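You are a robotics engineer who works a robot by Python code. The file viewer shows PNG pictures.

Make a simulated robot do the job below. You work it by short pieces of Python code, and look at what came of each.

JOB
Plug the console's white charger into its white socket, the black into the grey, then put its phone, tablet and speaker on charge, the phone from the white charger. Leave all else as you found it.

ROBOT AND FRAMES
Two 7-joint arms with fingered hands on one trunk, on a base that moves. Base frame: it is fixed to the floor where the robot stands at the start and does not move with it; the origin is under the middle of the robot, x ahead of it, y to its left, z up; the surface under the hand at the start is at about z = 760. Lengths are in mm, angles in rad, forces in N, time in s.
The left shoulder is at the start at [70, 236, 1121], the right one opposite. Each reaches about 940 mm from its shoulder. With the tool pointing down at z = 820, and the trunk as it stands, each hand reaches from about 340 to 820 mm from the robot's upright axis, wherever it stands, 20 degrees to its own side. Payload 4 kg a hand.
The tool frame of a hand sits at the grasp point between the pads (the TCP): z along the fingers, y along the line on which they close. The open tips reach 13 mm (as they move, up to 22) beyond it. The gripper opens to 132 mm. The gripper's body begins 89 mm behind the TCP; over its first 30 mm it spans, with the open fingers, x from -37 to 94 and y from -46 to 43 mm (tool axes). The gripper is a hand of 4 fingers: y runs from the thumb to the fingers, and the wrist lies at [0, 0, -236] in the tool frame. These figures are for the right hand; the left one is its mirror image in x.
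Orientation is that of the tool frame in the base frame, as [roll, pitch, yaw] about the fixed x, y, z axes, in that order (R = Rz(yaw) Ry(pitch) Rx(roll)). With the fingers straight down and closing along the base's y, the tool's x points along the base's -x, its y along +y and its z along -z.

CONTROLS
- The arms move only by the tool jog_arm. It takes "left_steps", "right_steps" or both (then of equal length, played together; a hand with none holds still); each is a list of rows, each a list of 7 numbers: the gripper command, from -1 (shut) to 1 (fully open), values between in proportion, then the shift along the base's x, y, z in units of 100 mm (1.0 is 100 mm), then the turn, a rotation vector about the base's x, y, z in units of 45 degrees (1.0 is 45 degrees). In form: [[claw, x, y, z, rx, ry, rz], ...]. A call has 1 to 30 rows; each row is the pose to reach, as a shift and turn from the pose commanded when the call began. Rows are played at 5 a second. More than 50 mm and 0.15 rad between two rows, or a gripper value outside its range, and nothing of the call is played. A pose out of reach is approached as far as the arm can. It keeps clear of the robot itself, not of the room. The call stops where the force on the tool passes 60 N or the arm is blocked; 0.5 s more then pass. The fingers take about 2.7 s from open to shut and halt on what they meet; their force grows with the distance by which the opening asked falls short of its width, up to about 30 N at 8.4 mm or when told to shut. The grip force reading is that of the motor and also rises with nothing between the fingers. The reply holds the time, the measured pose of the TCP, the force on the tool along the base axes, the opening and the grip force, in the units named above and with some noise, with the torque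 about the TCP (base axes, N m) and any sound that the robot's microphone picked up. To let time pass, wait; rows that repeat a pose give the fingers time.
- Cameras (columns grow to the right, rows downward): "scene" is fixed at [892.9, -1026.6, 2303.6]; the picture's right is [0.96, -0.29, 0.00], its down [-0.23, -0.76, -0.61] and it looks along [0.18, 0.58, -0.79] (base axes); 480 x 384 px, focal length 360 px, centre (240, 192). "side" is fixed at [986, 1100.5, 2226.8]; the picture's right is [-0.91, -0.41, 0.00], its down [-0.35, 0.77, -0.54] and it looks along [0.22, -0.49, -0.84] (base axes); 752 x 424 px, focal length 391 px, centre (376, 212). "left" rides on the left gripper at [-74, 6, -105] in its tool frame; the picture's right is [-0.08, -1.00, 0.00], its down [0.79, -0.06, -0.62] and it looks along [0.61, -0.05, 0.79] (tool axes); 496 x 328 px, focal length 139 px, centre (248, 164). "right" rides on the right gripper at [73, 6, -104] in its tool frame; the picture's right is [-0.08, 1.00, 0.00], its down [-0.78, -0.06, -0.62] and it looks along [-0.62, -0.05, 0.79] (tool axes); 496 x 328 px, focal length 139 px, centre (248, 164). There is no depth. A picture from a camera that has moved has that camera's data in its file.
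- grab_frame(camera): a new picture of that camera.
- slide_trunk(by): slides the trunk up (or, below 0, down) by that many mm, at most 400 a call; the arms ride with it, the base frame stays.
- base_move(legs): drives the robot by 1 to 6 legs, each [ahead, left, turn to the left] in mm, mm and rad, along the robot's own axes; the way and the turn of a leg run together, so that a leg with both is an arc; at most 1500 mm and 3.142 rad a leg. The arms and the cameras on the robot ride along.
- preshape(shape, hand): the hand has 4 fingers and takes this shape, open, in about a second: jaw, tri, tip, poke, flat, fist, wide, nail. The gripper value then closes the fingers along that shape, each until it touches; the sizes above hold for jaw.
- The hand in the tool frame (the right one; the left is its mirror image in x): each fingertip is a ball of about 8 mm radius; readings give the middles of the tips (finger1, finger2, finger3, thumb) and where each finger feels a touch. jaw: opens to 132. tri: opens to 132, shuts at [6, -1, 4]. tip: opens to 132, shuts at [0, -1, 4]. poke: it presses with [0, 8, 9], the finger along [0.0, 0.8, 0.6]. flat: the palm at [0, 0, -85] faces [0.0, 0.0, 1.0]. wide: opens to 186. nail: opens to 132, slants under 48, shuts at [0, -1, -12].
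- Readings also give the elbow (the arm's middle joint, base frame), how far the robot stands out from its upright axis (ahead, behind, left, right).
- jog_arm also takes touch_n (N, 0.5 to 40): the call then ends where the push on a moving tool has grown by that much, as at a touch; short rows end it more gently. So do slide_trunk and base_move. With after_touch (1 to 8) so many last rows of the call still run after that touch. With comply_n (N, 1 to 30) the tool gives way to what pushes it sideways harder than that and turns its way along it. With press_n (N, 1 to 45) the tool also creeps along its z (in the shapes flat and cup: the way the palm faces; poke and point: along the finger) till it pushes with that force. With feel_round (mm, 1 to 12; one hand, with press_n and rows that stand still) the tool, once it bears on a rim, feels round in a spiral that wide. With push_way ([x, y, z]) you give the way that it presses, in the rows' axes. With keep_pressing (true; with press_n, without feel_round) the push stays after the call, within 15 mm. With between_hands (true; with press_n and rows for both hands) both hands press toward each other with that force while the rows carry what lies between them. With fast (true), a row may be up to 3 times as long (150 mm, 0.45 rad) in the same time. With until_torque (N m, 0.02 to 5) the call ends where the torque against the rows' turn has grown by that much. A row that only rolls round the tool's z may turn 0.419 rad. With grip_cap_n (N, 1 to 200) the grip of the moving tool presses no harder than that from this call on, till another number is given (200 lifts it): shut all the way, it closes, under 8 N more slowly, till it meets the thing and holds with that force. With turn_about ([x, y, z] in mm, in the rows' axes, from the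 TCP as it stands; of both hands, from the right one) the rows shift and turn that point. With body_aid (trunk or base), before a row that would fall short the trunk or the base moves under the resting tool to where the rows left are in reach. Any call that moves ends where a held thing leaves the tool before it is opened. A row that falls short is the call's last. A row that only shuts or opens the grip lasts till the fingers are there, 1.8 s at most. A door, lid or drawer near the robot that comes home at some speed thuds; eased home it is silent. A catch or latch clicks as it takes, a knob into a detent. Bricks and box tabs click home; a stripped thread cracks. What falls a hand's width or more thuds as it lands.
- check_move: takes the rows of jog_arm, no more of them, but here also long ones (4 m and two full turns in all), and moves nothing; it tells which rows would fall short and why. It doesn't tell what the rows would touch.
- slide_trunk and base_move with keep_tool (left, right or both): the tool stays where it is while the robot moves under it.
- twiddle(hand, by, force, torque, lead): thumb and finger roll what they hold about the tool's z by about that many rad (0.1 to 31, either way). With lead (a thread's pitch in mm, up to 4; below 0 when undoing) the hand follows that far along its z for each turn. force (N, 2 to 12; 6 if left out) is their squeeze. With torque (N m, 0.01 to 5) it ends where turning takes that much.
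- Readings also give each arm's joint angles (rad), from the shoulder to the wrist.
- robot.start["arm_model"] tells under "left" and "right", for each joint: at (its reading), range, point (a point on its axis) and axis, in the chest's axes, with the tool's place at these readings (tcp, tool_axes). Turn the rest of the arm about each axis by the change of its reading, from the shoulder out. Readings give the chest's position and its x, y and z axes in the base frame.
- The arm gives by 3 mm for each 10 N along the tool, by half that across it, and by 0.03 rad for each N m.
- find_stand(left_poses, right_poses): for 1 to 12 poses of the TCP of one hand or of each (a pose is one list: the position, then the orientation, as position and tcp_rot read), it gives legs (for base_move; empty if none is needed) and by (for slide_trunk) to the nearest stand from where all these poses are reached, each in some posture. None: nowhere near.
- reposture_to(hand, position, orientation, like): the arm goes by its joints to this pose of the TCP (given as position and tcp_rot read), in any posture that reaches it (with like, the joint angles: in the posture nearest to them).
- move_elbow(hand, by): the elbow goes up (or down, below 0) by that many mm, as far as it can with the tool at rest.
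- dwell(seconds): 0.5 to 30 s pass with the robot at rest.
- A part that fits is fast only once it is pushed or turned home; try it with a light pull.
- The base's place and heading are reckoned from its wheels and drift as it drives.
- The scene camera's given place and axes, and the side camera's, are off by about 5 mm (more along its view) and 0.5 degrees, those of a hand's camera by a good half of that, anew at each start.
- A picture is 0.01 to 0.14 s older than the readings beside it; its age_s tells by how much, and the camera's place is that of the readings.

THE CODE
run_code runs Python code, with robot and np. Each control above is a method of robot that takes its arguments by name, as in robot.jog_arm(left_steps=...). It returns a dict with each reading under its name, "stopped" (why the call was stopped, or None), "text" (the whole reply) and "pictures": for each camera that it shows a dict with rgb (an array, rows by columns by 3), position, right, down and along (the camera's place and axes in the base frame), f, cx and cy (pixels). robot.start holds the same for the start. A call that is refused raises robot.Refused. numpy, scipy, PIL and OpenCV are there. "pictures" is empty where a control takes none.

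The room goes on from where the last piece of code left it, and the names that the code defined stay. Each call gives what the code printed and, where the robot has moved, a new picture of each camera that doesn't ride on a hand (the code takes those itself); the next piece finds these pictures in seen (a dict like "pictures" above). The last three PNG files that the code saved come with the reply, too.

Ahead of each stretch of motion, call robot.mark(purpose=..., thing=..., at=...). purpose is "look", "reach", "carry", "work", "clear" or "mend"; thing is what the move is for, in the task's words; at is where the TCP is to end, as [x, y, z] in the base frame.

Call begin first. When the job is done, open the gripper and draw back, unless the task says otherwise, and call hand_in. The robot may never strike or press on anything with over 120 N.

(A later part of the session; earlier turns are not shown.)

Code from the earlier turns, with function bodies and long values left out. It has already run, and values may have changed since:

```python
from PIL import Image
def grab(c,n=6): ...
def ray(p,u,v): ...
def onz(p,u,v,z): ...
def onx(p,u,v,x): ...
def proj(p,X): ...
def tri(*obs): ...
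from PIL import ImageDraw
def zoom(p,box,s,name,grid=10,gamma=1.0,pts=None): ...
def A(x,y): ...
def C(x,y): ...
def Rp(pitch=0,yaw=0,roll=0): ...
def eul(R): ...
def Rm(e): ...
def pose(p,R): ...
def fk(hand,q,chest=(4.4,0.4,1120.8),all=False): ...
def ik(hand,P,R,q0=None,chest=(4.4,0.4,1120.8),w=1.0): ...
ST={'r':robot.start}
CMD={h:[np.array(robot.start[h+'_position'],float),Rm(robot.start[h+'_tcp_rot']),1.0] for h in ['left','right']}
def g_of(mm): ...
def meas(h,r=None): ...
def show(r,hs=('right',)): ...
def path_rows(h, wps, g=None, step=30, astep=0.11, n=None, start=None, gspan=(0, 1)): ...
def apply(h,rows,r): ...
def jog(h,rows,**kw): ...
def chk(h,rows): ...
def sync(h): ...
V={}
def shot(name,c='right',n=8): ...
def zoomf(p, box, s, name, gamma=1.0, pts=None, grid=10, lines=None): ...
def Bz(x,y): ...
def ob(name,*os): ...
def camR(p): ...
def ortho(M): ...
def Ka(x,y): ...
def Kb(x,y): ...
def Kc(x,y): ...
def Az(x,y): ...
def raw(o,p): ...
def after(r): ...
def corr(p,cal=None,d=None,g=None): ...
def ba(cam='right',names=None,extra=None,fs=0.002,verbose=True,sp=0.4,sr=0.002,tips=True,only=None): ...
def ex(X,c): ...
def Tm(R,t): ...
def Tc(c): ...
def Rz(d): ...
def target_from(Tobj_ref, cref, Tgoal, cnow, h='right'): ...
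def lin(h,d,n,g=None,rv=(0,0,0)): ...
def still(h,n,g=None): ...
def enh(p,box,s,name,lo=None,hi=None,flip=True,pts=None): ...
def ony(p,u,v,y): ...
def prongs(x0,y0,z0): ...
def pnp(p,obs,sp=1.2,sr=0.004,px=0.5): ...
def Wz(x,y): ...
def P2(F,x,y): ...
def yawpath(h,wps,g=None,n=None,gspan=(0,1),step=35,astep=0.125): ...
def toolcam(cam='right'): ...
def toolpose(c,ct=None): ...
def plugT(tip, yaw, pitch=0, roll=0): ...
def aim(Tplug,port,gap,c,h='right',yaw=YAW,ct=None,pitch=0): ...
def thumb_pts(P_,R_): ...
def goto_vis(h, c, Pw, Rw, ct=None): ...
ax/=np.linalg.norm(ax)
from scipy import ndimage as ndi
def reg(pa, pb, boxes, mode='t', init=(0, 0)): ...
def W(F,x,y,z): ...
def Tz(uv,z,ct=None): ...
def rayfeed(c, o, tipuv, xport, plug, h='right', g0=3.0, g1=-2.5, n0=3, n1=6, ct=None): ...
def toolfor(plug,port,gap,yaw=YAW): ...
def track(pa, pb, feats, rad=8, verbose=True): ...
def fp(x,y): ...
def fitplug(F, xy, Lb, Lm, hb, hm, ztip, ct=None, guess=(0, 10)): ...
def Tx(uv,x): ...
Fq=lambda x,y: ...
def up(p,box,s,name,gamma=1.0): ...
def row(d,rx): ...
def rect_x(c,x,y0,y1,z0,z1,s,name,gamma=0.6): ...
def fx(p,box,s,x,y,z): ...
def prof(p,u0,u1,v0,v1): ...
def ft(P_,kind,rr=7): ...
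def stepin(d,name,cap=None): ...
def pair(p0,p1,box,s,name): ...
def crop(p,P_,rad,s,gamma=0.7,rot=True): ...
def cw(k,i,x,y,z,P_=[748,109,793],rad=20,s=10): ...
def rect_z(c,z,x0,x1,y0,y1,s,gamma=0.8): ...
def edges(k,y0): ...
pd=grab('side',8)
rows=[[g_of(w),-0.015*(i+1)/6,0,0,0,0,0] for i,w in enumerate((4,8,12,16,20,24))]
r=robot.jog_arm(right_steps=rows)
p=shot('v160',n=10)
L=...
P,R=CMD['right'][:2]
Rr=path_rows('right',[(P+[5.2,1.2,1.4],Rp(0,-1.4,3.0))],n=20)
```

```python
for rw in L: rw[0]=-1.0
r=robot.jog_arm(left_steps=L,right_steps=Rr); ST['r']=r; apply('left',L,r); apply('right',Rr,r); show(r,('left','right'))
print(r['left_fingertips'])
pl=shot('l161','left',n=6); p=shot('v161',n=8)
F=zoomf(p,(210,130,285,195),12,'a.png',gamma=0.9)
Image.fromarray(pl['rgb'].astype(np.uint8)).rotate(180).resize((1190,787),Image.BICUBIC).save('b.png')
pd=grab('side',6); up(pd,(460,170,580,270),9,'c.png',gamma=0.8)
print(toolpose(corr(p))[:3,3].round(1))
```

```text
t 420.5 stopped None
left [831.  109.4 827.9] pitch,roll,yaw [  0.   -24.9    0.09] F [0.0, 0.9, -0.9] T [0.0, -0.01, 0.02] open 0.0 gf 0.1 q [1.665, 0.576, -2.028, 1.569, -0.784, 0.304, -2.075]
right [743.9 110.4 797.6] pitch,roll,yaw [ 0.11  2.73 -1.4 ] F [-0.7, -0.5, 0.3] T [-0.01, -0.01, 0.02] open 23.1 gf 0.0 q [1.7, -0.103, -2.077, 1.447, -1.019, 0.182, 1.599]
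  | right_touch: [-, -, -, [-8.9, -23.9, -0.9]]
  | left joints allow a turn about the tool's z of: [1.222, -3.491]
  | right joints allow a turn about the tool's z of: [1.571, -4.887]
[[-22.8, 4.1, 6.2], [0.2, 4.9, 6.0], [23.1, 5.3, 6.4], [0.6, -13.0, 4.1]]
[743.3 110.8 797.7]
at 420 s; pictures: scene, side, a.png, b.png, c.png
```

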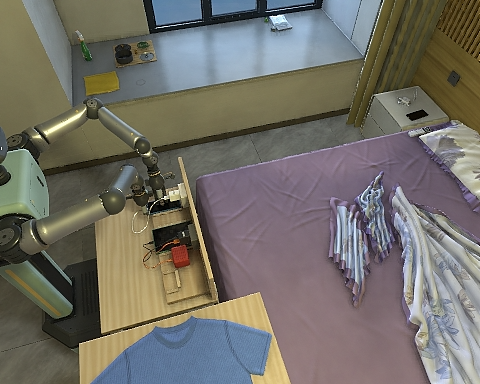

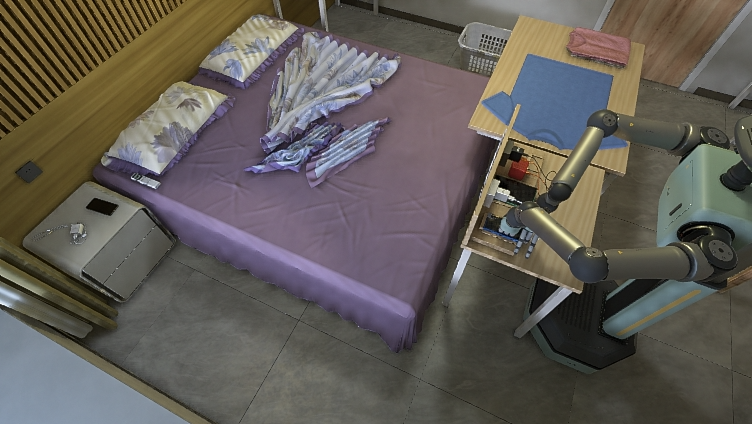

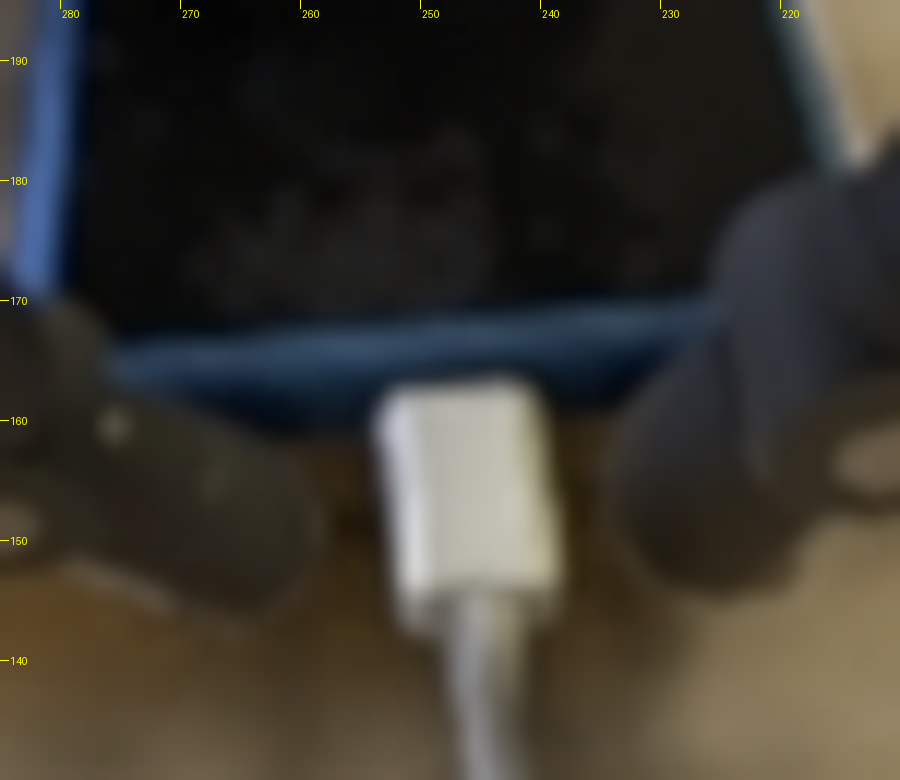

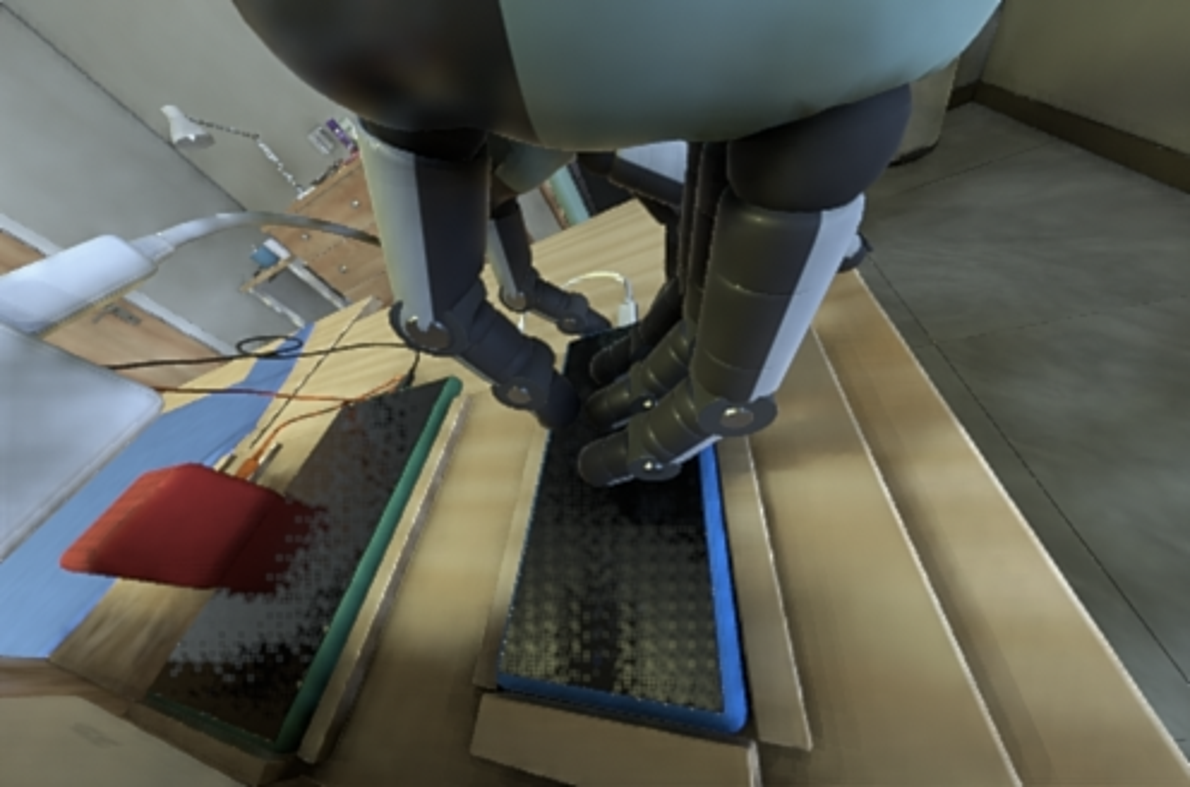

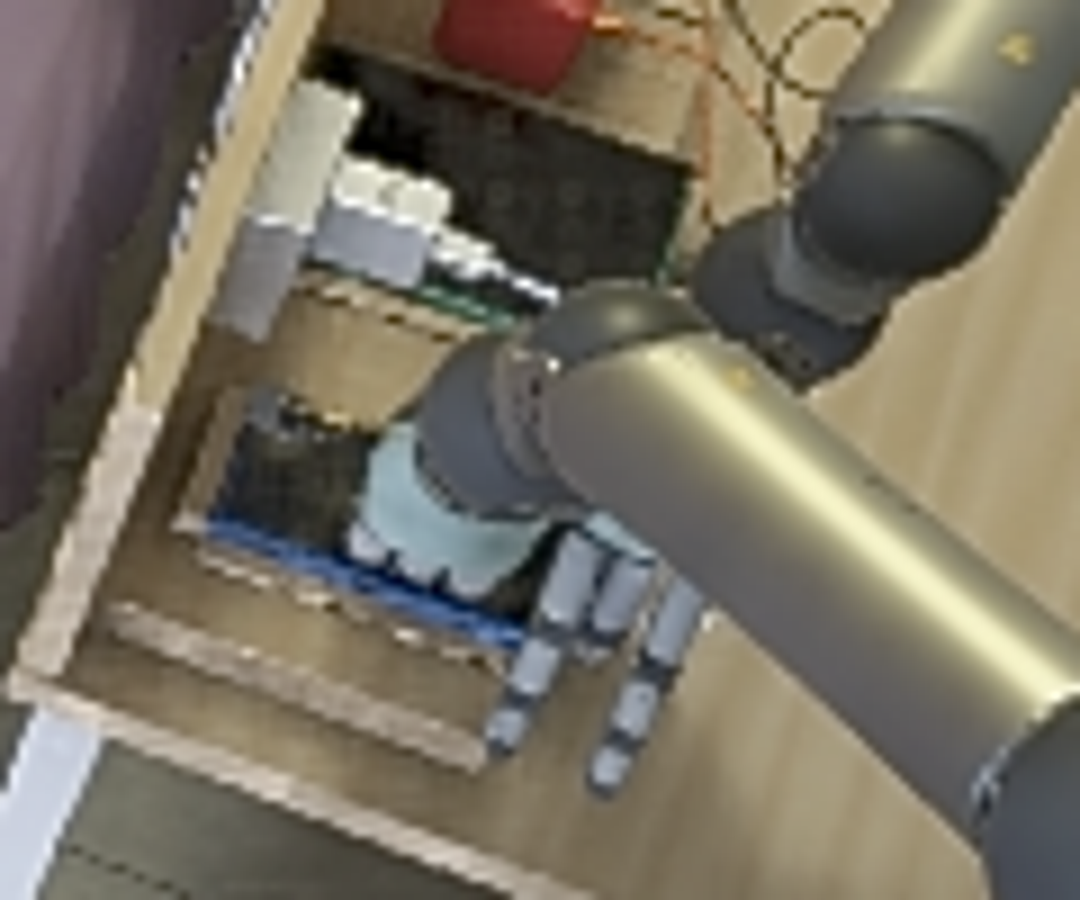

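```python
robot.mark(purpose='mend',thing='phone, held for its plug',at=[831,110,815])
r=jog('left',lin('left',[0,0,-17],6,g=-1),touch_n=2)
r=jog('left',still('left',7,-1),press_n=16,push_way=[0,0,-1],keep_pressing=True)
robot.mark(purpose='mend',thing='phone cable plug in the phone',at=[743,110,798])
r=robot.jog_arm(right_steps=[[g_of(17),-0.008,-0.004,0,0,0,0]]+[[-1,-0.008,-0.004,0,0,0,0]]*3,grip_cap_n=30); after(r); CMD['right'][2]=-1
p=shot('v162',n=8); print(toolpose(corr(p))[:3,3].round(1),r['right_fingertips'])
F=zoomf(p,(210,130,285,195),12,'a.png',gamma=0.9); edges('v162',108.5)
```

```text
t 422.0 stopped stopped in row 5 (left hand): the force on the tool changed by as much as was asked; the commanded pose now lies on the row's line, as far along as the tool got
left [831.6 109.9 820.2] pitch,roll,yaw [ -0.   -24.9   -0.03] F [0.7, -0.1, 1.7] T [0.04, 0.02, 0.0] open 0.0 gf 29.7 q [1.651, 0.571, -2.032, 1.555, -0.775, 0.3, -2.084]
  | right_touch: [-, -, -, [-8.5, -24.0, -0.7]]
  | left joints allow a turn about the tool's z of: [1.222, -5.411]
  | stopped in row 5 (left hand): the force on the tool changed by as much as was asked; the commanded pose now lies on the row's line, as far along as the tool got
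t 424.1 stopped None
left [830.5 111.3 818.5] pitch,roll,yaw [  0.13 -25.13   0.09] F [-2.9, 2.5, 16.1] T [0.14, 0.07, 0.03] open 0.0 gf 29.8 q [1.644, 0.569, -2.033, 1.546, -0.77, 0.302, -2.091]
  | left_mean force: [-2.33, 2.31, 14.05]
  | right_mean force: [0.07, -0.06, 0.12]
  | left joints allow a turn about the tool's z of: [1.222, -5.411]
t 426.3 stopped None
left [830.6 111.3 818.5] pitch,roll,yaw [  0.13 -25.13   0.09] F [-3.8, 2.2, 16.5] T [0.1, 0.05, -0.02] open 0.0 gf 30.3 q [1.646, 0.569, -2.033, 1.546, -0.771, 0.302, -2.091]
right [743.6 109.7 797.4] pitch,roll,yaw [ 0.23  2.73 -1.4 ] F [0.8, -1.2, 0.2] T [-0.01, -0.01, -0.01] open 10.2 gf 29.8 q [1.698, -0.101, -2.079, 1.445, -1.018, 0.182, 1.597]
  | left_mean force: [-3.0, 2.4, 16.11]
  | right_mean force: [-0.44, -1.05, 0.14]
  | right_touch: [-, [0.1, 5.7, 4.1], -, [0.0, -6.2, 3.8]]
  | right joints allow a turn about the tool's z of: [1.571, -4.887]
[257.5, 25.1, -0.004] [257.2, 24.5, 1209.7]
[742.8 111.6 796.3] [[22.6, 86.6, -0.3], [-0.1, 11.6, 3.9], [-23.4, 85.8, 1.1], [0.3, -12.1, 3.2]]
v162 shoulder 754.3 rim peak 5.4 screen edge 7.6
at 430 s; pictures: scene, side, a.png
```

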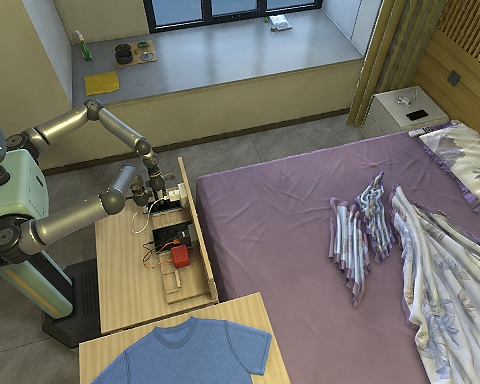

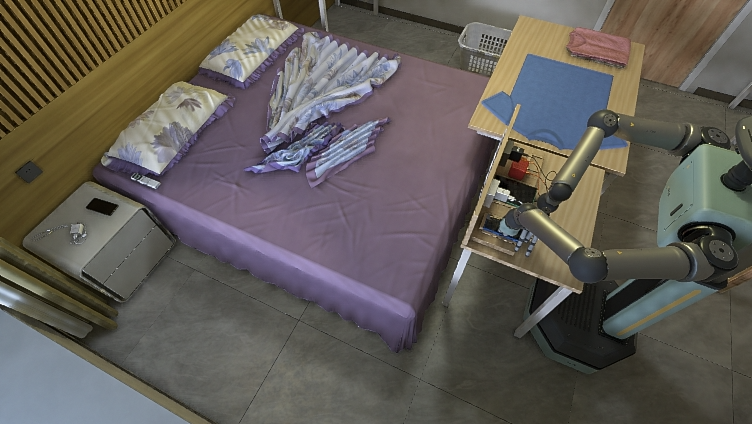

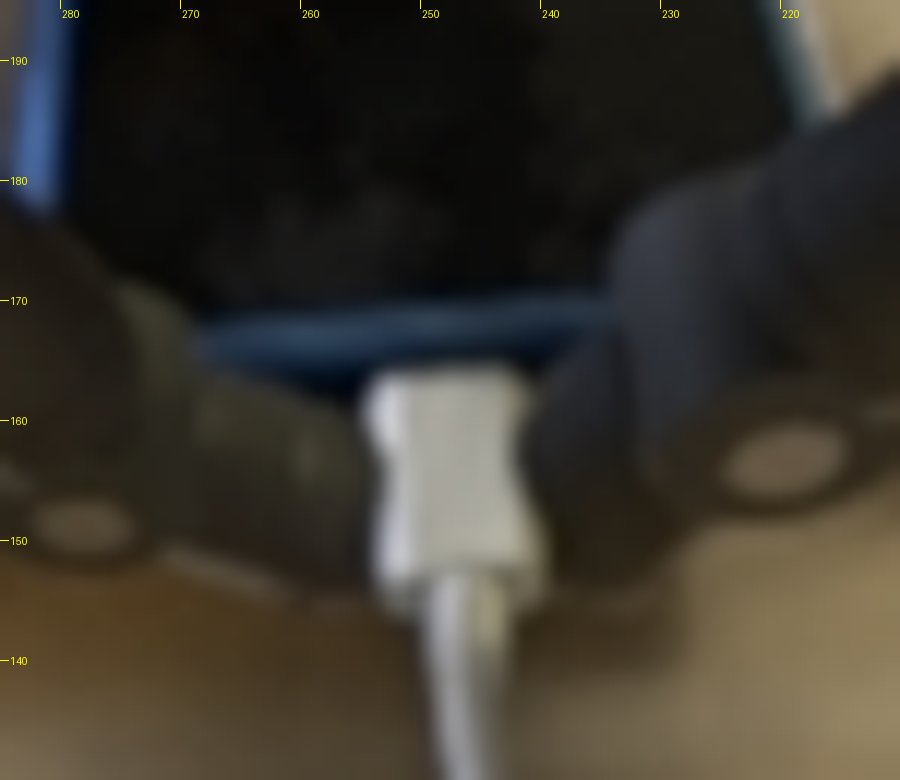

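```python
def gapinfo(k):
    x,_=reg(V['v162'],V[k],[(243,166,262,178)],'t',init=gapinfo.i); x2,_=reg(V['v162'],V[k],[(240,142,255,151)],'t')
    gapinfo.i=tuple(x[:2]); print('   phone',x[:2].round(2),'plug',x2[:2].round(2)); return x[1]-x2[1],x2[1]
gapinfo.i=(0,0)
tot=0
for i,d in enumerate((4,2.5,2.5,2.5,2.5)):
    r=robot.jog_arm(right_steps=[[-1,*(-ax*d*0.6/100).tolist(),0,0,0]]+[[-1,*(-ax*d/100).tolist(),0,0,0]]*2); ST['r']=r; tot+=d
    print(tot,r['right_position'],r['right_force'],r['left_force'],r['left_position'],'heard' in r['text'] and r['text'][r['text'].find('heard'):])
    k=f'v163_{i}'; p=shot(k,n=3); gp,sl=gapinfo(k)
    if gp>3.6 or abs(sl)>2.5 or r['right_force'][0]>16: break
F=zoomf(p,(210,130,285,195),12,'a.png',gamma=0.9)
```

```text
4 [741.7, 110.0, 797.2] [7.1, -0.5, 0.0] [-4.5, 2.9, 16.9] [830.4, 111.3, 818.4] False
   phone [0.09 0.13] plug [0.05 0.86]
6.5 [742.2, 109.3, 798.4] [9.5, 0.3, 0.4] [-4.8, 2.6, 17.1] [830.4, 111.3, 818.4] False
   phone [0.09 0.61] plug [0.01 1.13]
9.0 [734.2, 110.4, 797.3] [0.2, -0.3, 0.6] [-2.9, 2.2, 15.6] [830.5, 111.2, 818.5] heard: pop
   phone [-7.35 -4.4 ] plug [0.08 0.08]
11.5 [732.6, 111.1, 797.4] [0.8, 0.2, 0.0] [-3.7, 2.8, 15.9] [830.5, 111.2, 818.5] False
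   phone [-7.93 -3.64] plug [0.07 0.11]
14.0 [730.3, 110.4, 798.8] [-0.3, 0.6, -0.4] [-2.5, 1.9, 14.7] [830.5, 111.2, 818.5] False
   phone [-7.12 -4.49] plug [-0.03  0.17]
at 441 s; pictures: scene, side, a.png
```

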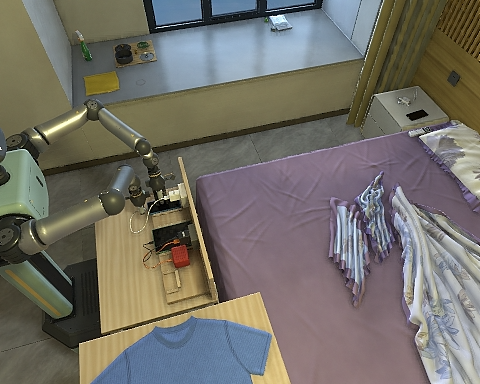

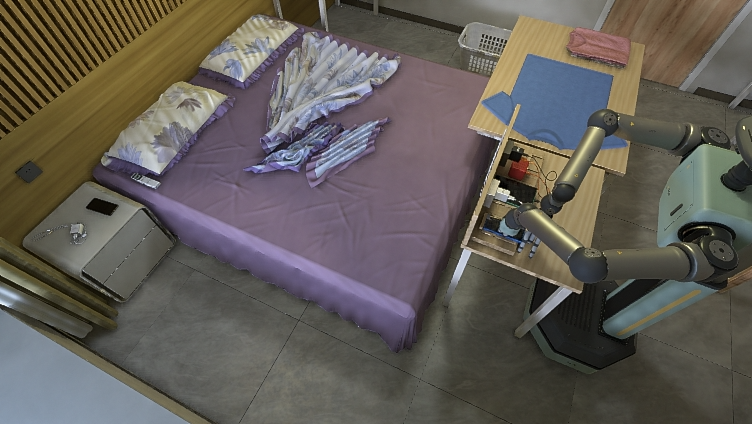

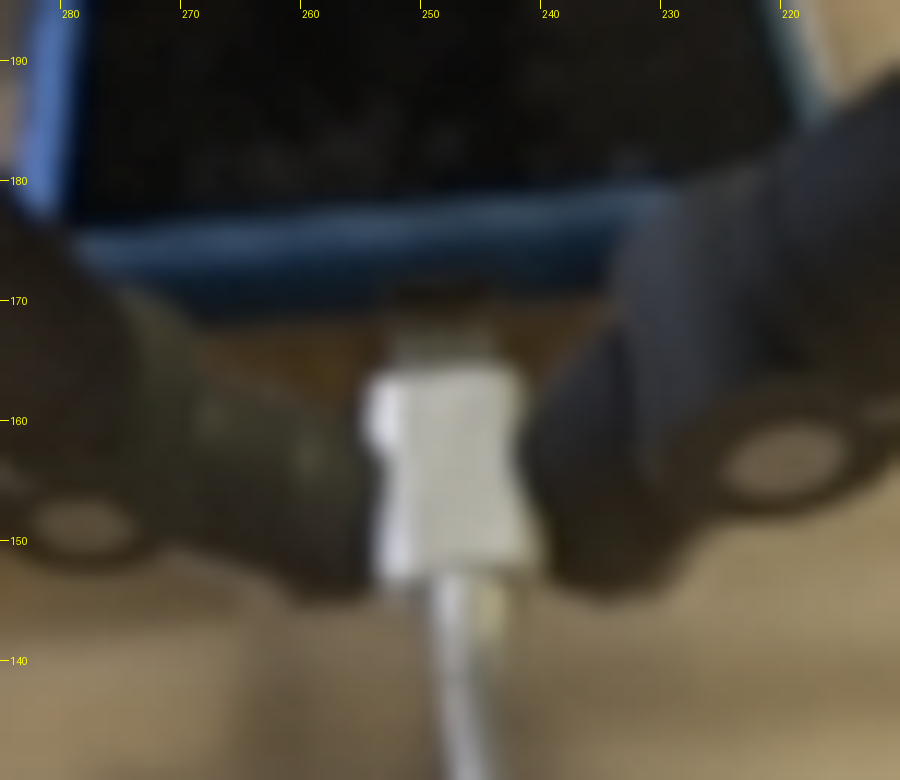

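```python
robot.mark(purpose='mend',thing='phone cable plug in the phone',at=[743,110,797.5])
r=robot.jog_arm(right_steps=lin('right',ax*10.5,6,g=-1),touch_n=3); after(r)
p=shot('v164',n=5)
F=zoomf(p,(225,135,270,185),16,'a.png',gamma=0.7)
F2=zoomf(V['v163_2'],(225,135,270,185),16,'b.png',gamma=0.7)
```

```text
t 443.3 stopped stopped in row 6 (right hand): the force on the tool changed by as much as was asked; the commanded pose now lies on the row's line, as far along as the tool got
left [831.8 111.2 820. ] pitch,roll,yaw [  0.13 -25.13   0.09] F [-2.6, 3.5, 15.9] T [0.14, 0.03, -0.03] open 0.0 gf 30.0 q [1.644, 0.567, -2.033, 1.545, -0.771, 0.302, -2.089]
right [737.2 111.  796.3] pitch,roll,yaw [ 0.29  2.78 -1.45] F [0.2, 0.3, 0.1] T [0.03, 0.03, 0.02] open 10.5 gf 30.1 q [1.693, -0.098, -2.068, 1.463, -1.026, 0.168, 1.607]
  | right_touch: [-, [-0.6, 6.1, 3.4], -, [0.0, -5.9, 3.0]]
  | right joints allow a turn about the tool's z of: [1.571, -4.887]
  | stopped in row 6 (right hand): the force on the tool changed by as much as was asked; the commanded pose now lies on the row's line, as far along as the tool got
[257.6, 25.2, -0.004] [256.9, 24.0, 1209.8]
at 446 s; pictures: scene, side, a.png, b.png
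```

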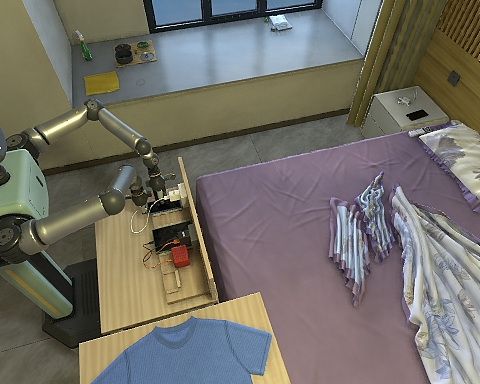

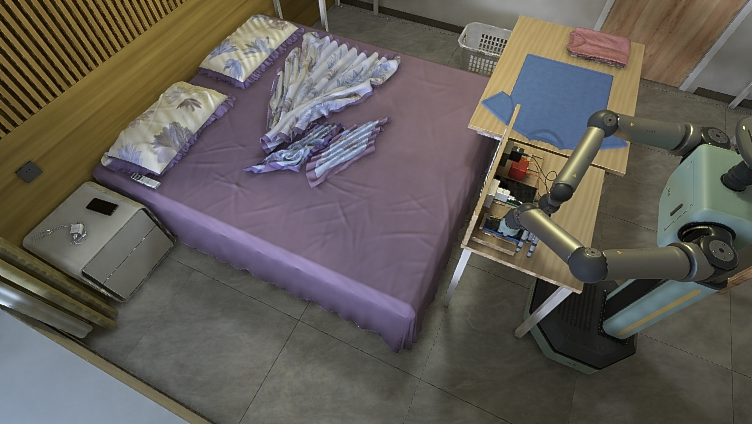

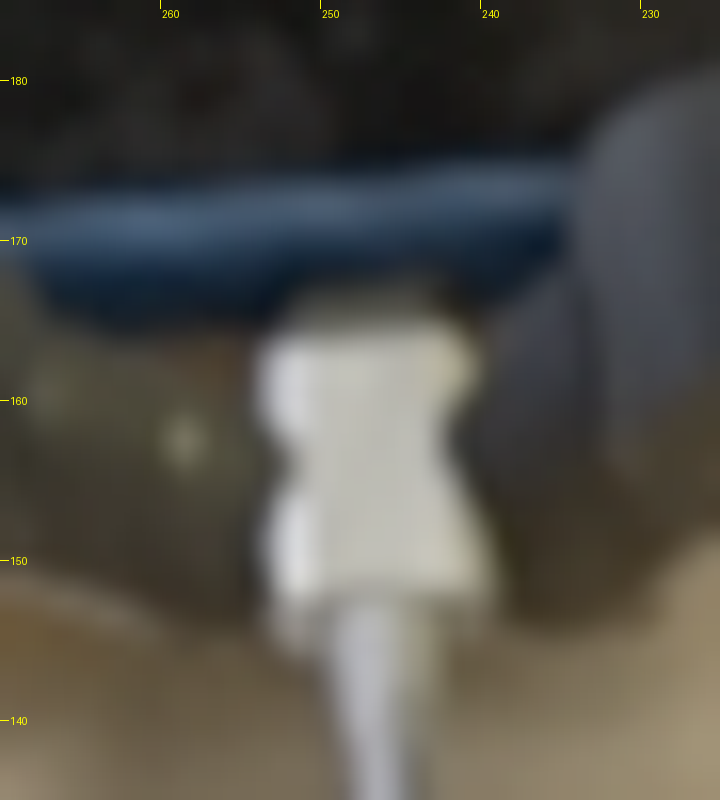

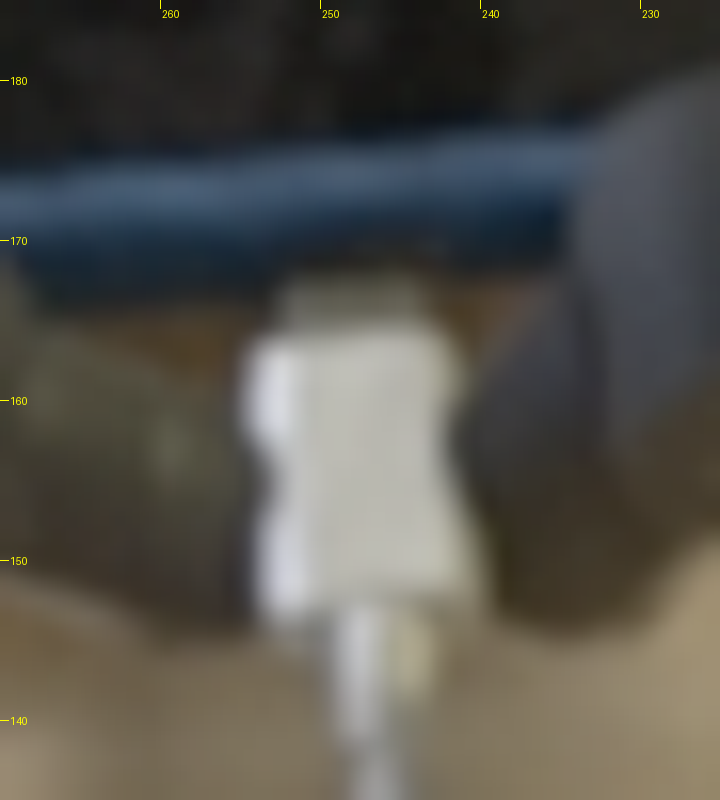

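```python
r=robot.jog_arm(right_steps=[[-1,0,0,0,0,0,0]]*7,press_n=15,push_way=ax.tolist()); after(r)
p=shot('v165',n=6); print(toolpose(corr(p))[:3,3].round(1),r['right_fingertips']); edges('v165',108.5)
F=zoomf(p,(225,135,270,185),16,'a.png',gamma=0.7)
pl=shot('l165','left',n=6)
Image.fromarray(pl['rgb'].astype(np.uint8)).rotate(180).crop((0,60,200,240)).resize((1000,900),Image.BICUBIC).save('b.png')
```

```text
t 449.4 stopped None
left [831.8 111.1 820.1] pitch,roll,yaw [  0.25 -25.13   0.04] F [-1.6, 3.5, 16.3] T [0.12, 0.01, 0.0] open 0.0 gf 30.2 q [1.644, 0.565, -2.033, 1.539, -0.77, 0.302, -2.091]
right [744.7 110.1 797.5] pitch,roll,yaw [-0.17  2.73 -1.42] F [-10.2, -1.4, -0.2] T [-0.01, 0.02, -0.02] open 10.1 gf 30.4 q [1.688, -0.103, -2.073, 1.422, -1.026, 0.192, 1.576]
  | left_mean force: [-0.82, 3.11, 15.2]
  | right_mean force: [-10.61, -1.71, 0.05]
  | right_touch: [-, [0.6, 6.8, 3.5], -, [-0.1, -5.7, 2.7]]
  | right joints allow a turn about the tool's z of: [1.571, -4.887]
  | heard: snap
[257.5, 25.1, -0.004] [256.2, 23.9, 1211.4]
[744.4 111.7 796.1] [[23.3, 87.1, -0.3], [-0.5, 10.5, 2.9], [-22.8, 78.2, 2.6], [0.0, -11.8, 2.0]]
v165 shoulder 755.1 rim peak 5.6 screen edge 7.9
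at 450 s; pictures: scene, side, a.png, b.png
```

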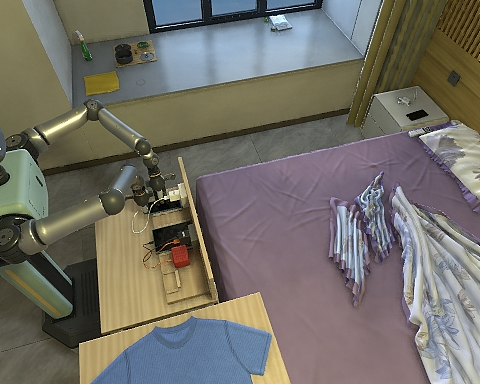

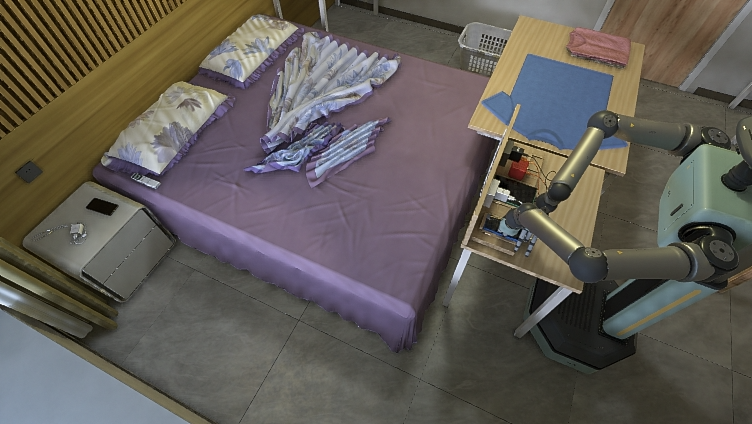

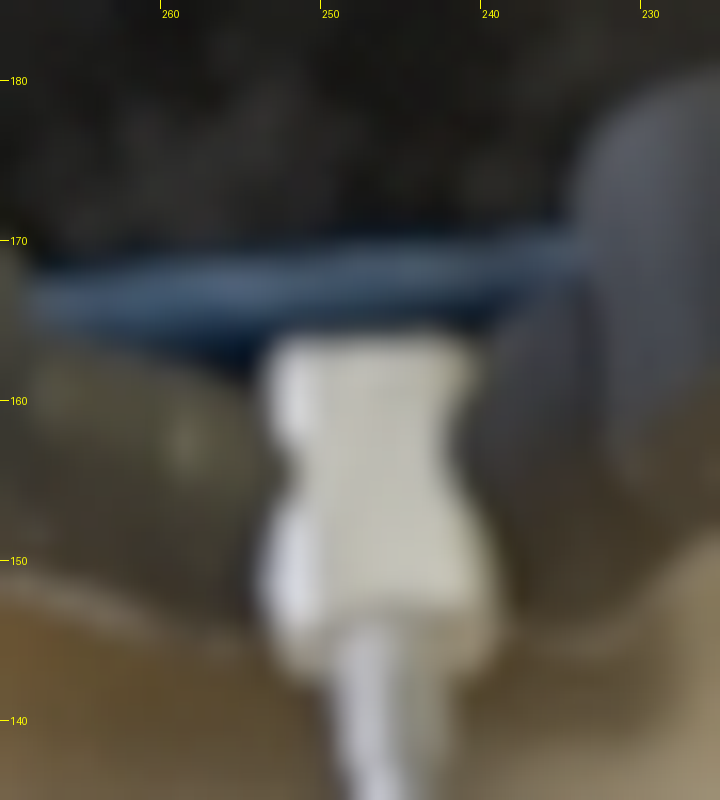

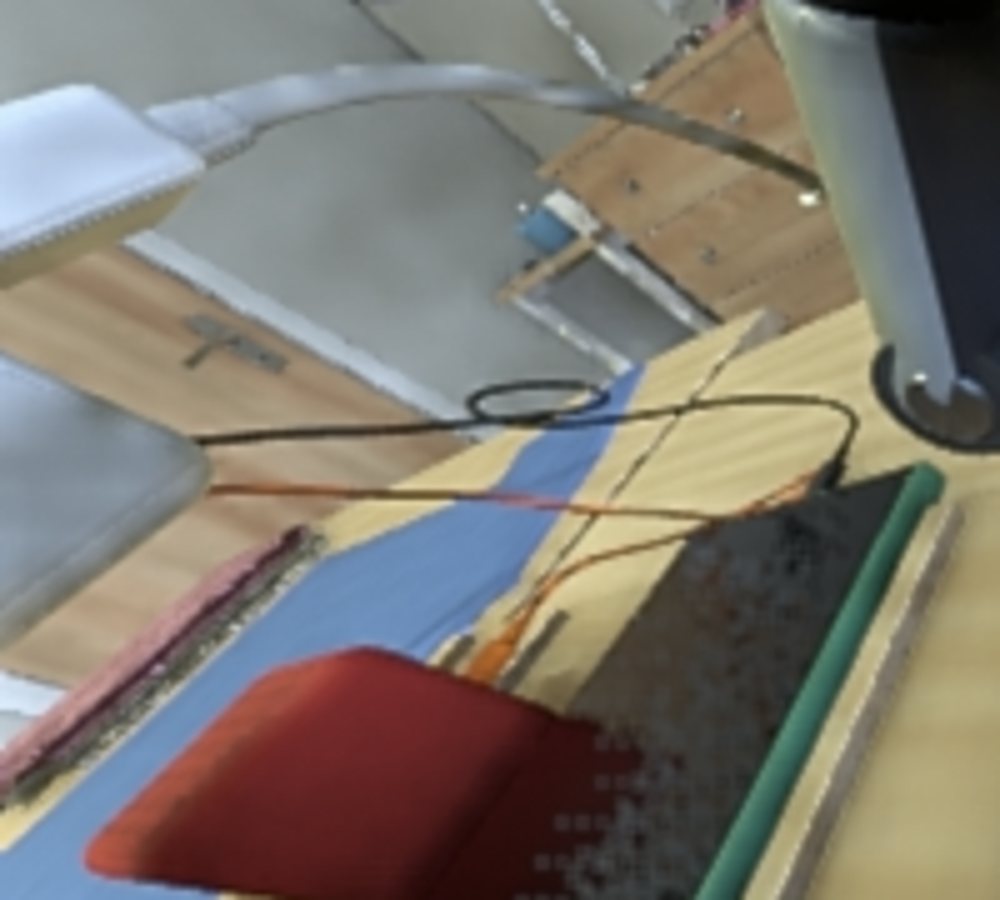

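```python
r=robot.jog_arm(right_steps=[[-1,*(ax*1.8/100).tolist(),0,0,0]]*2); after(r)
p=shot('v166',n=4); edges('v166',108.5)
f=-r['right_force'][0]
robot.mark(purpose='clear',thing='phone and its plug',at=[738,110,850])
b=min(7.5,f*0.5+0.5)
r=robot.jog_arm(right_steps=[[-1,*(-ax*d/100).tolist(),0,0,0] for d in (b*0.6,b,b)]); after(r)
g=g_of(25)
Rr=[[g,0,0,0,0,0,0]]+[[g,-0.01*a,0,z/100,0,0,0] for a,z in ((1.5,5),(3,16),(5,32),(6,46),(6.5,52))]
L=[[-1,0,0,0,0,0,0]]+[[-1,0,0.01*y,z/100,0,0,0] for y,z in ((0,6),(3,16),(8,30),(13,42),(15,47))]
r=robot.jog_arm(left_steps=L,right_steps=Rr); after(r); CMD['right'][2]=g; CMD['left'][2]=-1
p=shot('v167',n=8); pl=shot('l167','left',n=8)
o=Image.new('RGB',(1500,700))
for i,k in enumerate(['v66','v151','v167']): o.paste(rect_z(corr(V[k]),796,705,775,85,135,10,gamma=0.9),(i*500,0))
o.save('a.png')
Image.fromarray(pl['rgb'].astype(np.uint8)).rotate(180).resize((1240,820),Image.BICUBIC).save('b.png')
```

```text
t 450.1 stopped None
left [831.8 111.  820.1] pitch,roll,yaw [ 3.200e-01 -2.496e+01  2.000e-02] F [-0.7, 2.7, 15.1] T [0.1, 0.02, 0.01] open 0.0 gf 30.5 q [1.644, 0.565, -2.033, 1.541, -0.77, 0.302, -2.091]
right [745.1 110.1 797. ] pitch,roll,yaw [-0.29  2.73 -1.31] F [-12.2, -2.5, 0.3] T [-0.01, 0.01, -0.03] open 10.1 gf 30.2 q [1.688, -0.105, -2.075, 1.417, -1.026, 0.194, 1.573]
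  | right_touch: [-, [0.0, 6.5, 3.1], -, [0.7, -6.3, 3.7]]
  | right joints allow a turn about the tool's z of: [1.571, -4.887]
[257.6, 25.1, -0.004] [256.0, 23.7, 1211.4]
v166 shoulder 755.0 rim peak 5.6 screen edge 8.0
t 450.8 stopped None
left [831.8 111.  820. ] pitch,roll,yaw [  0.13 -25.13   0.09] F [-1.9, 2.2, 17.2] T [0.09, 0.06, 0.03] open 0.0 gf 30.4 q [1.644, 0.565, -2.033, 1.543, -0.771, 0.302, -2.091]
right [744.2 109.9 797. ] pitch,roll,yaw [ 0.11  2.73 -1.35] F [-2.2, 0.0, 0.1] T [0.03, -0.01, 0.03] open 10.1 gf 29.9 q [1.688, -0.099, -2.072, 1.435, -1.026, 0.178, 1.583]
  | right_touch: [-, [-0.5, 6.0, 3.3], -, [-0.2, -6.5, 2.9]]
  | right joints allow a turn about the tool's z of: [1.571, -4.887]
[257.6, 25.2, -0.004] [256.3, 23.8, 1209.5]
t 454.3 stopped None
left [831.2 124.5 857.7] pitch,roll,yaw [ -0.19 -25.07   0.17] F [-1.1, 0.8, -0.7] T [0.01, -0.03, 0.02] open 0.0 gf 29.9 q [1.721, 0.621, -2.014, 1.602, -0.831, 0.34, -2.08]
right [738.  111.3 849.5] pitch,roll,yaw [ 0.23  2.78 -1.51] F [0.1, -0.8, -0.7] T [0.01, 0.01, -0.01] open 25.0 gf 0.1 q [1.777, -0.065, -1.986, 1.522, -1.103, 0.216, 1.627]
  | left joints allow a turn about the tool's z of: [1.222, -5.411]
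  | right joints allow a turn about the tool's z of: [1.571, -3.142]
[257.5, 25.2, -0.004] [259.7, 23.0, 1210.3]
at 461 s; pictures: scene, side, a.png, b.png
```

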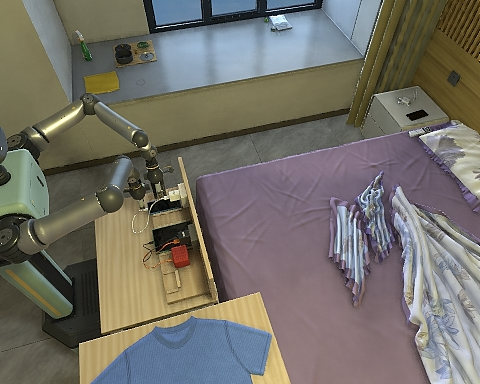

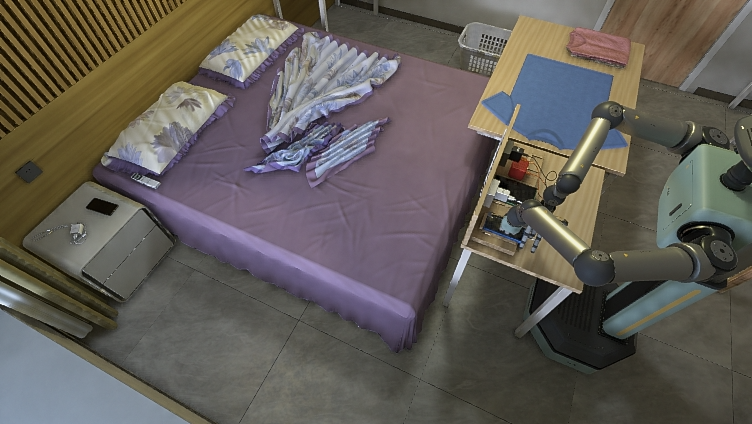

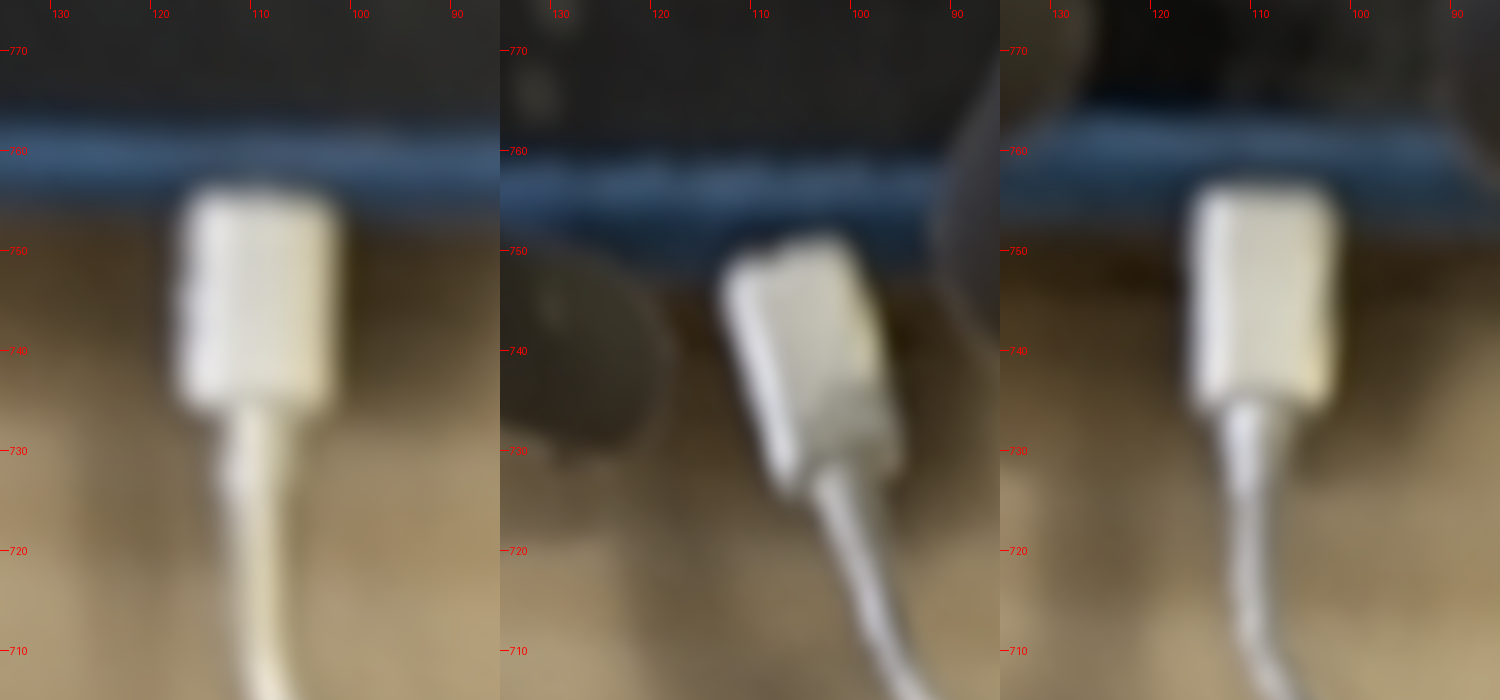

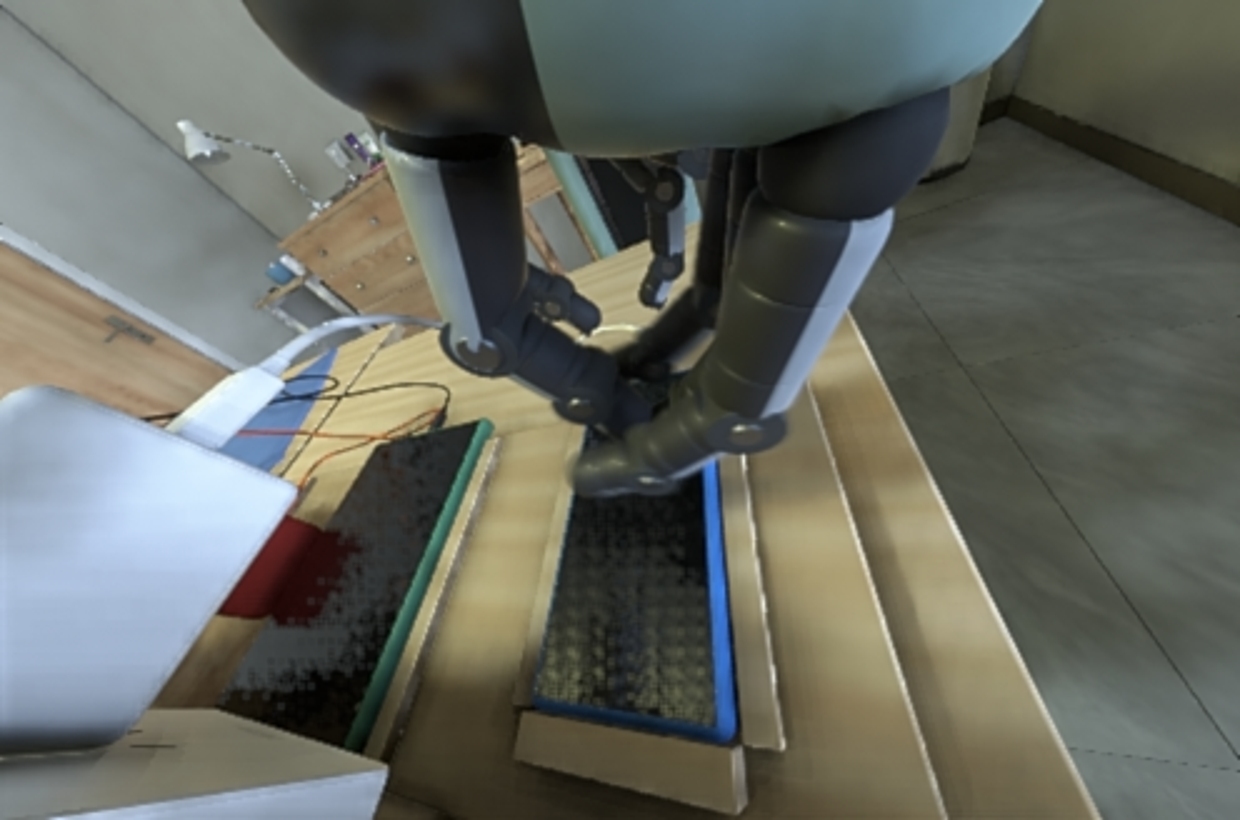

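```python
def rect_y(c,y,x0,x1,z0,z1,s,gamma=1.3):
    xs=np.arange(x0,x1,1/s); zs=np.arange(z1,z0,-1/s)
    Xx,Z=np.meshgrid(xs,zs); Pw=np.stack([Xx,np.full_like(Z,y),Z],-1)
    M=np.array([c['right'],c['down'],c['along']]); Q=(Pw-c['position'])@M.T
    u=c['cx']+c['f']*Q[...,0]/Q[...,2]-.5; v=c['cy']+c['f']*Q[...,1]/Q[...,2]-.5
    a=np.stack([ndi.map_coordinates(c['rgb'][...,k].astype(float),[v,u],order=3,mode='constant') for k in range(3)],-1).clip(0,255)
    im=Image.fromarray((255*(a/255)**gamma).astype(np.uint8)); d=ImageDraw.Draw(im)
    for x in range(int(x0)//10*10+10,int(x1),10): d.line([((x-x0)*s,0),((x-x0)*s,8)],fill=(255,0,0)); d.text(((x-x0)*s+2,8),str(x),fill=(255,0,0))
    for z in range(int(z0)//10*10+10,int(z1),10): d.line([(0,(z1-z)*s),(8,(z1-z)*s)],fill=(255,0,0)); d.text((10,(z1-z)*s-5),str(z),fill=(255,0,0))
    return im
o=Image.new('RGB',(1600,1120))
for i,(k,y) in enumerate([('l161',55),('l167',55),('v134',39),('v148',39)]):
    im=rect_y(corr(V[k]),y,820,920,895,965,8); ImageDraw.Draw(im).text((700,540),k,fill=(255,0,0)); o.paste(im,((i%2)*800,(i//2)*560))
o.save('a.png')
```

```text
at 461 s; pictures: a.png
```

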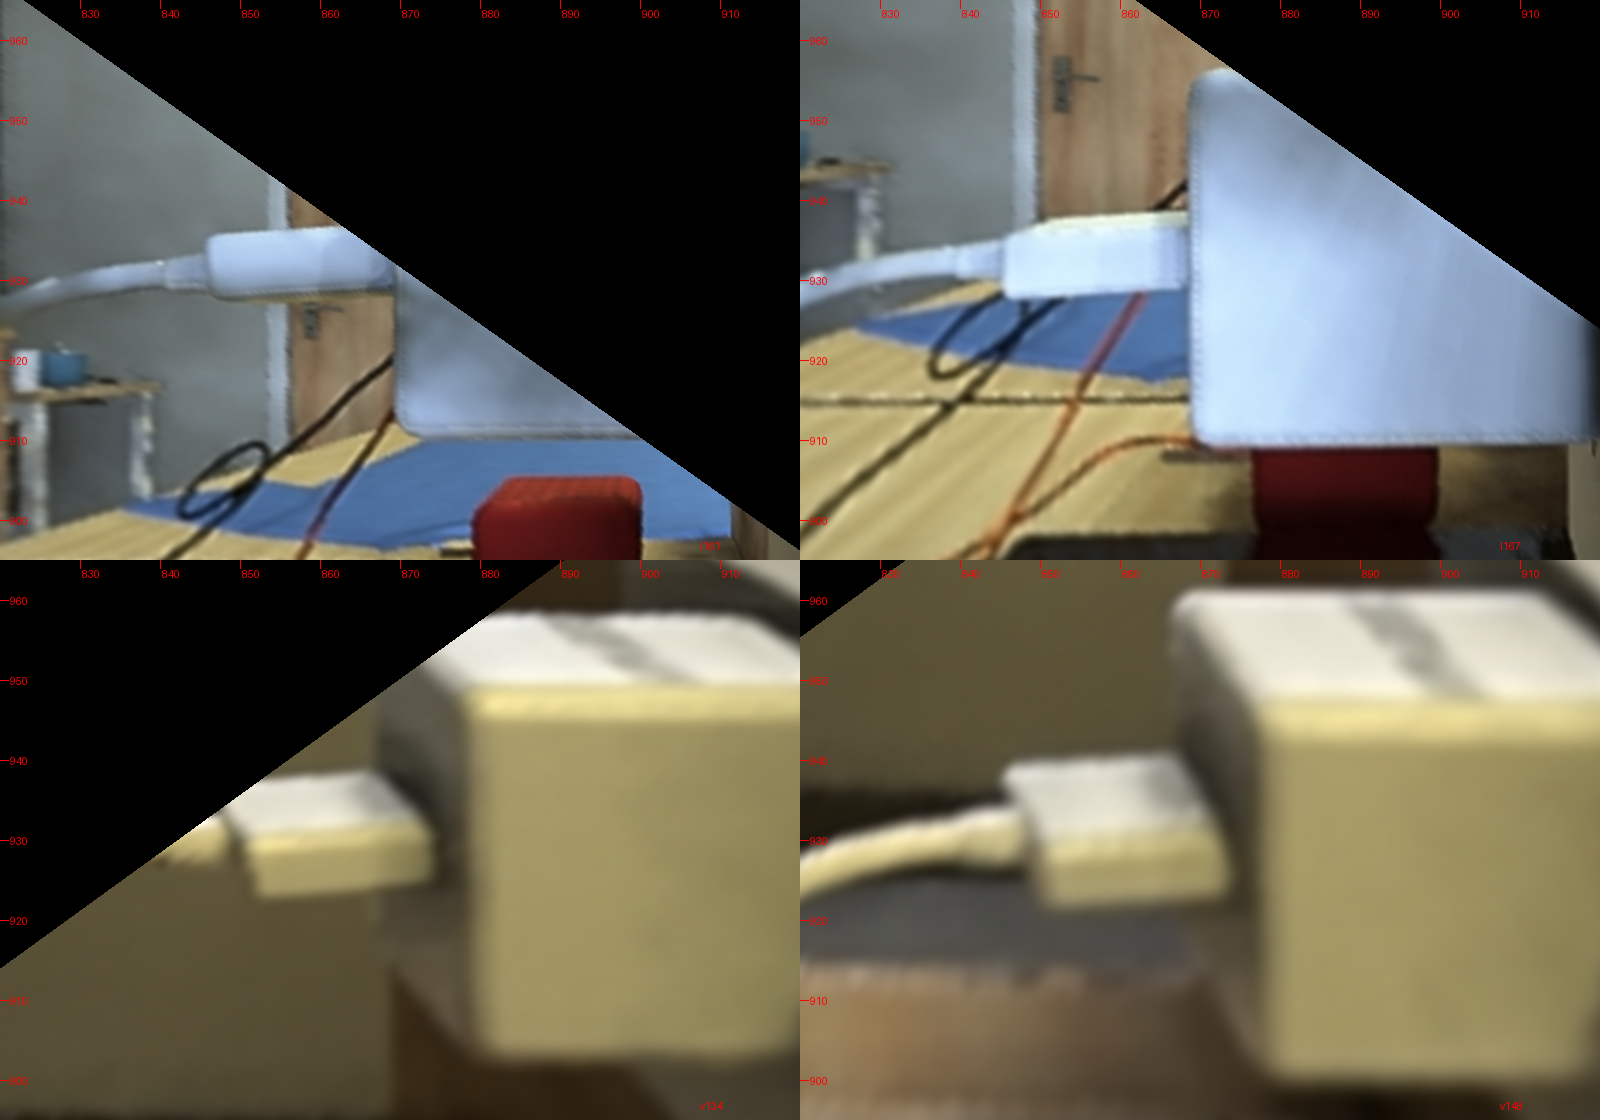

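```python
robot.mark(purpose='clear',thing='console',at=[630,-150,1030])
Rr=yawpath('right',[((705,95,925),(0,0,1.5)),((650,-20,1005),(0,0,0)),((625,-150,1030),(0,0,0))],g=1.0,gspan=(0.35,0.6),n=16)
L=yawpath('left',[((829,140,868),(0,0,-25)),((801,165,880),(0,0,-25))],g=-1,n=16)
print(robot.check_move(left_steps=L,right_steps=Rr)['text'][:200])
r=robot.jog_arm(left_steps=L,right_steps=Rr,grip_cap_n=200); after(r); CMD['right'][2]=1.0
pl=shot('l168','left',n=12); c=corr(pl); print(c['position'].round(1))
rect_y(c,55,830,935,895,965,12,gamma=1.2).save('a.png')
```

```text
every row is in reach
left fingertips at the last pose, as now bent (base frame): [[824.0, 160.0, 882.0], [801.0, 172.0, 867.0], [778.0, 159.0, 882.0], [801.0, 169.0, 880.0]]
right fingertips at the l
t 465.7 stopped None
left [799.6 165.  878.9] pitch,roll,yaw [ -0.19 -25.07   0.17] F [-0.7, 0.3, 0.8] T [0.01, 0.0, -0.02] open 0.0 gf 29.6 q [1.78, 0.771, -2.019, 1.751, -0.871, 0.33, -2.098]
right [ 624.2 -150.2 1031.4] pitch,roll,yaw [-0.    0.26 -0.09] F [0.5, 0.8, 0.0] T [0.0, 0.01, -0.02] open 131.0 gf 0.0 q [2.367, 0.73, -1.976, 2.396, -1.241, 0.497, 1.632]
  | left joints allow a turn about the tool's z of: [1.047, -5.236]
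  | right joints allow a turn about the tool's z of: [1.396, -4.538]
[257.5, 25.1, -0.004] [257.6, 23.5, 1210.8]
[874.4 216.1 972.3]
at 471 s; pictures: scene, side, a.png
```

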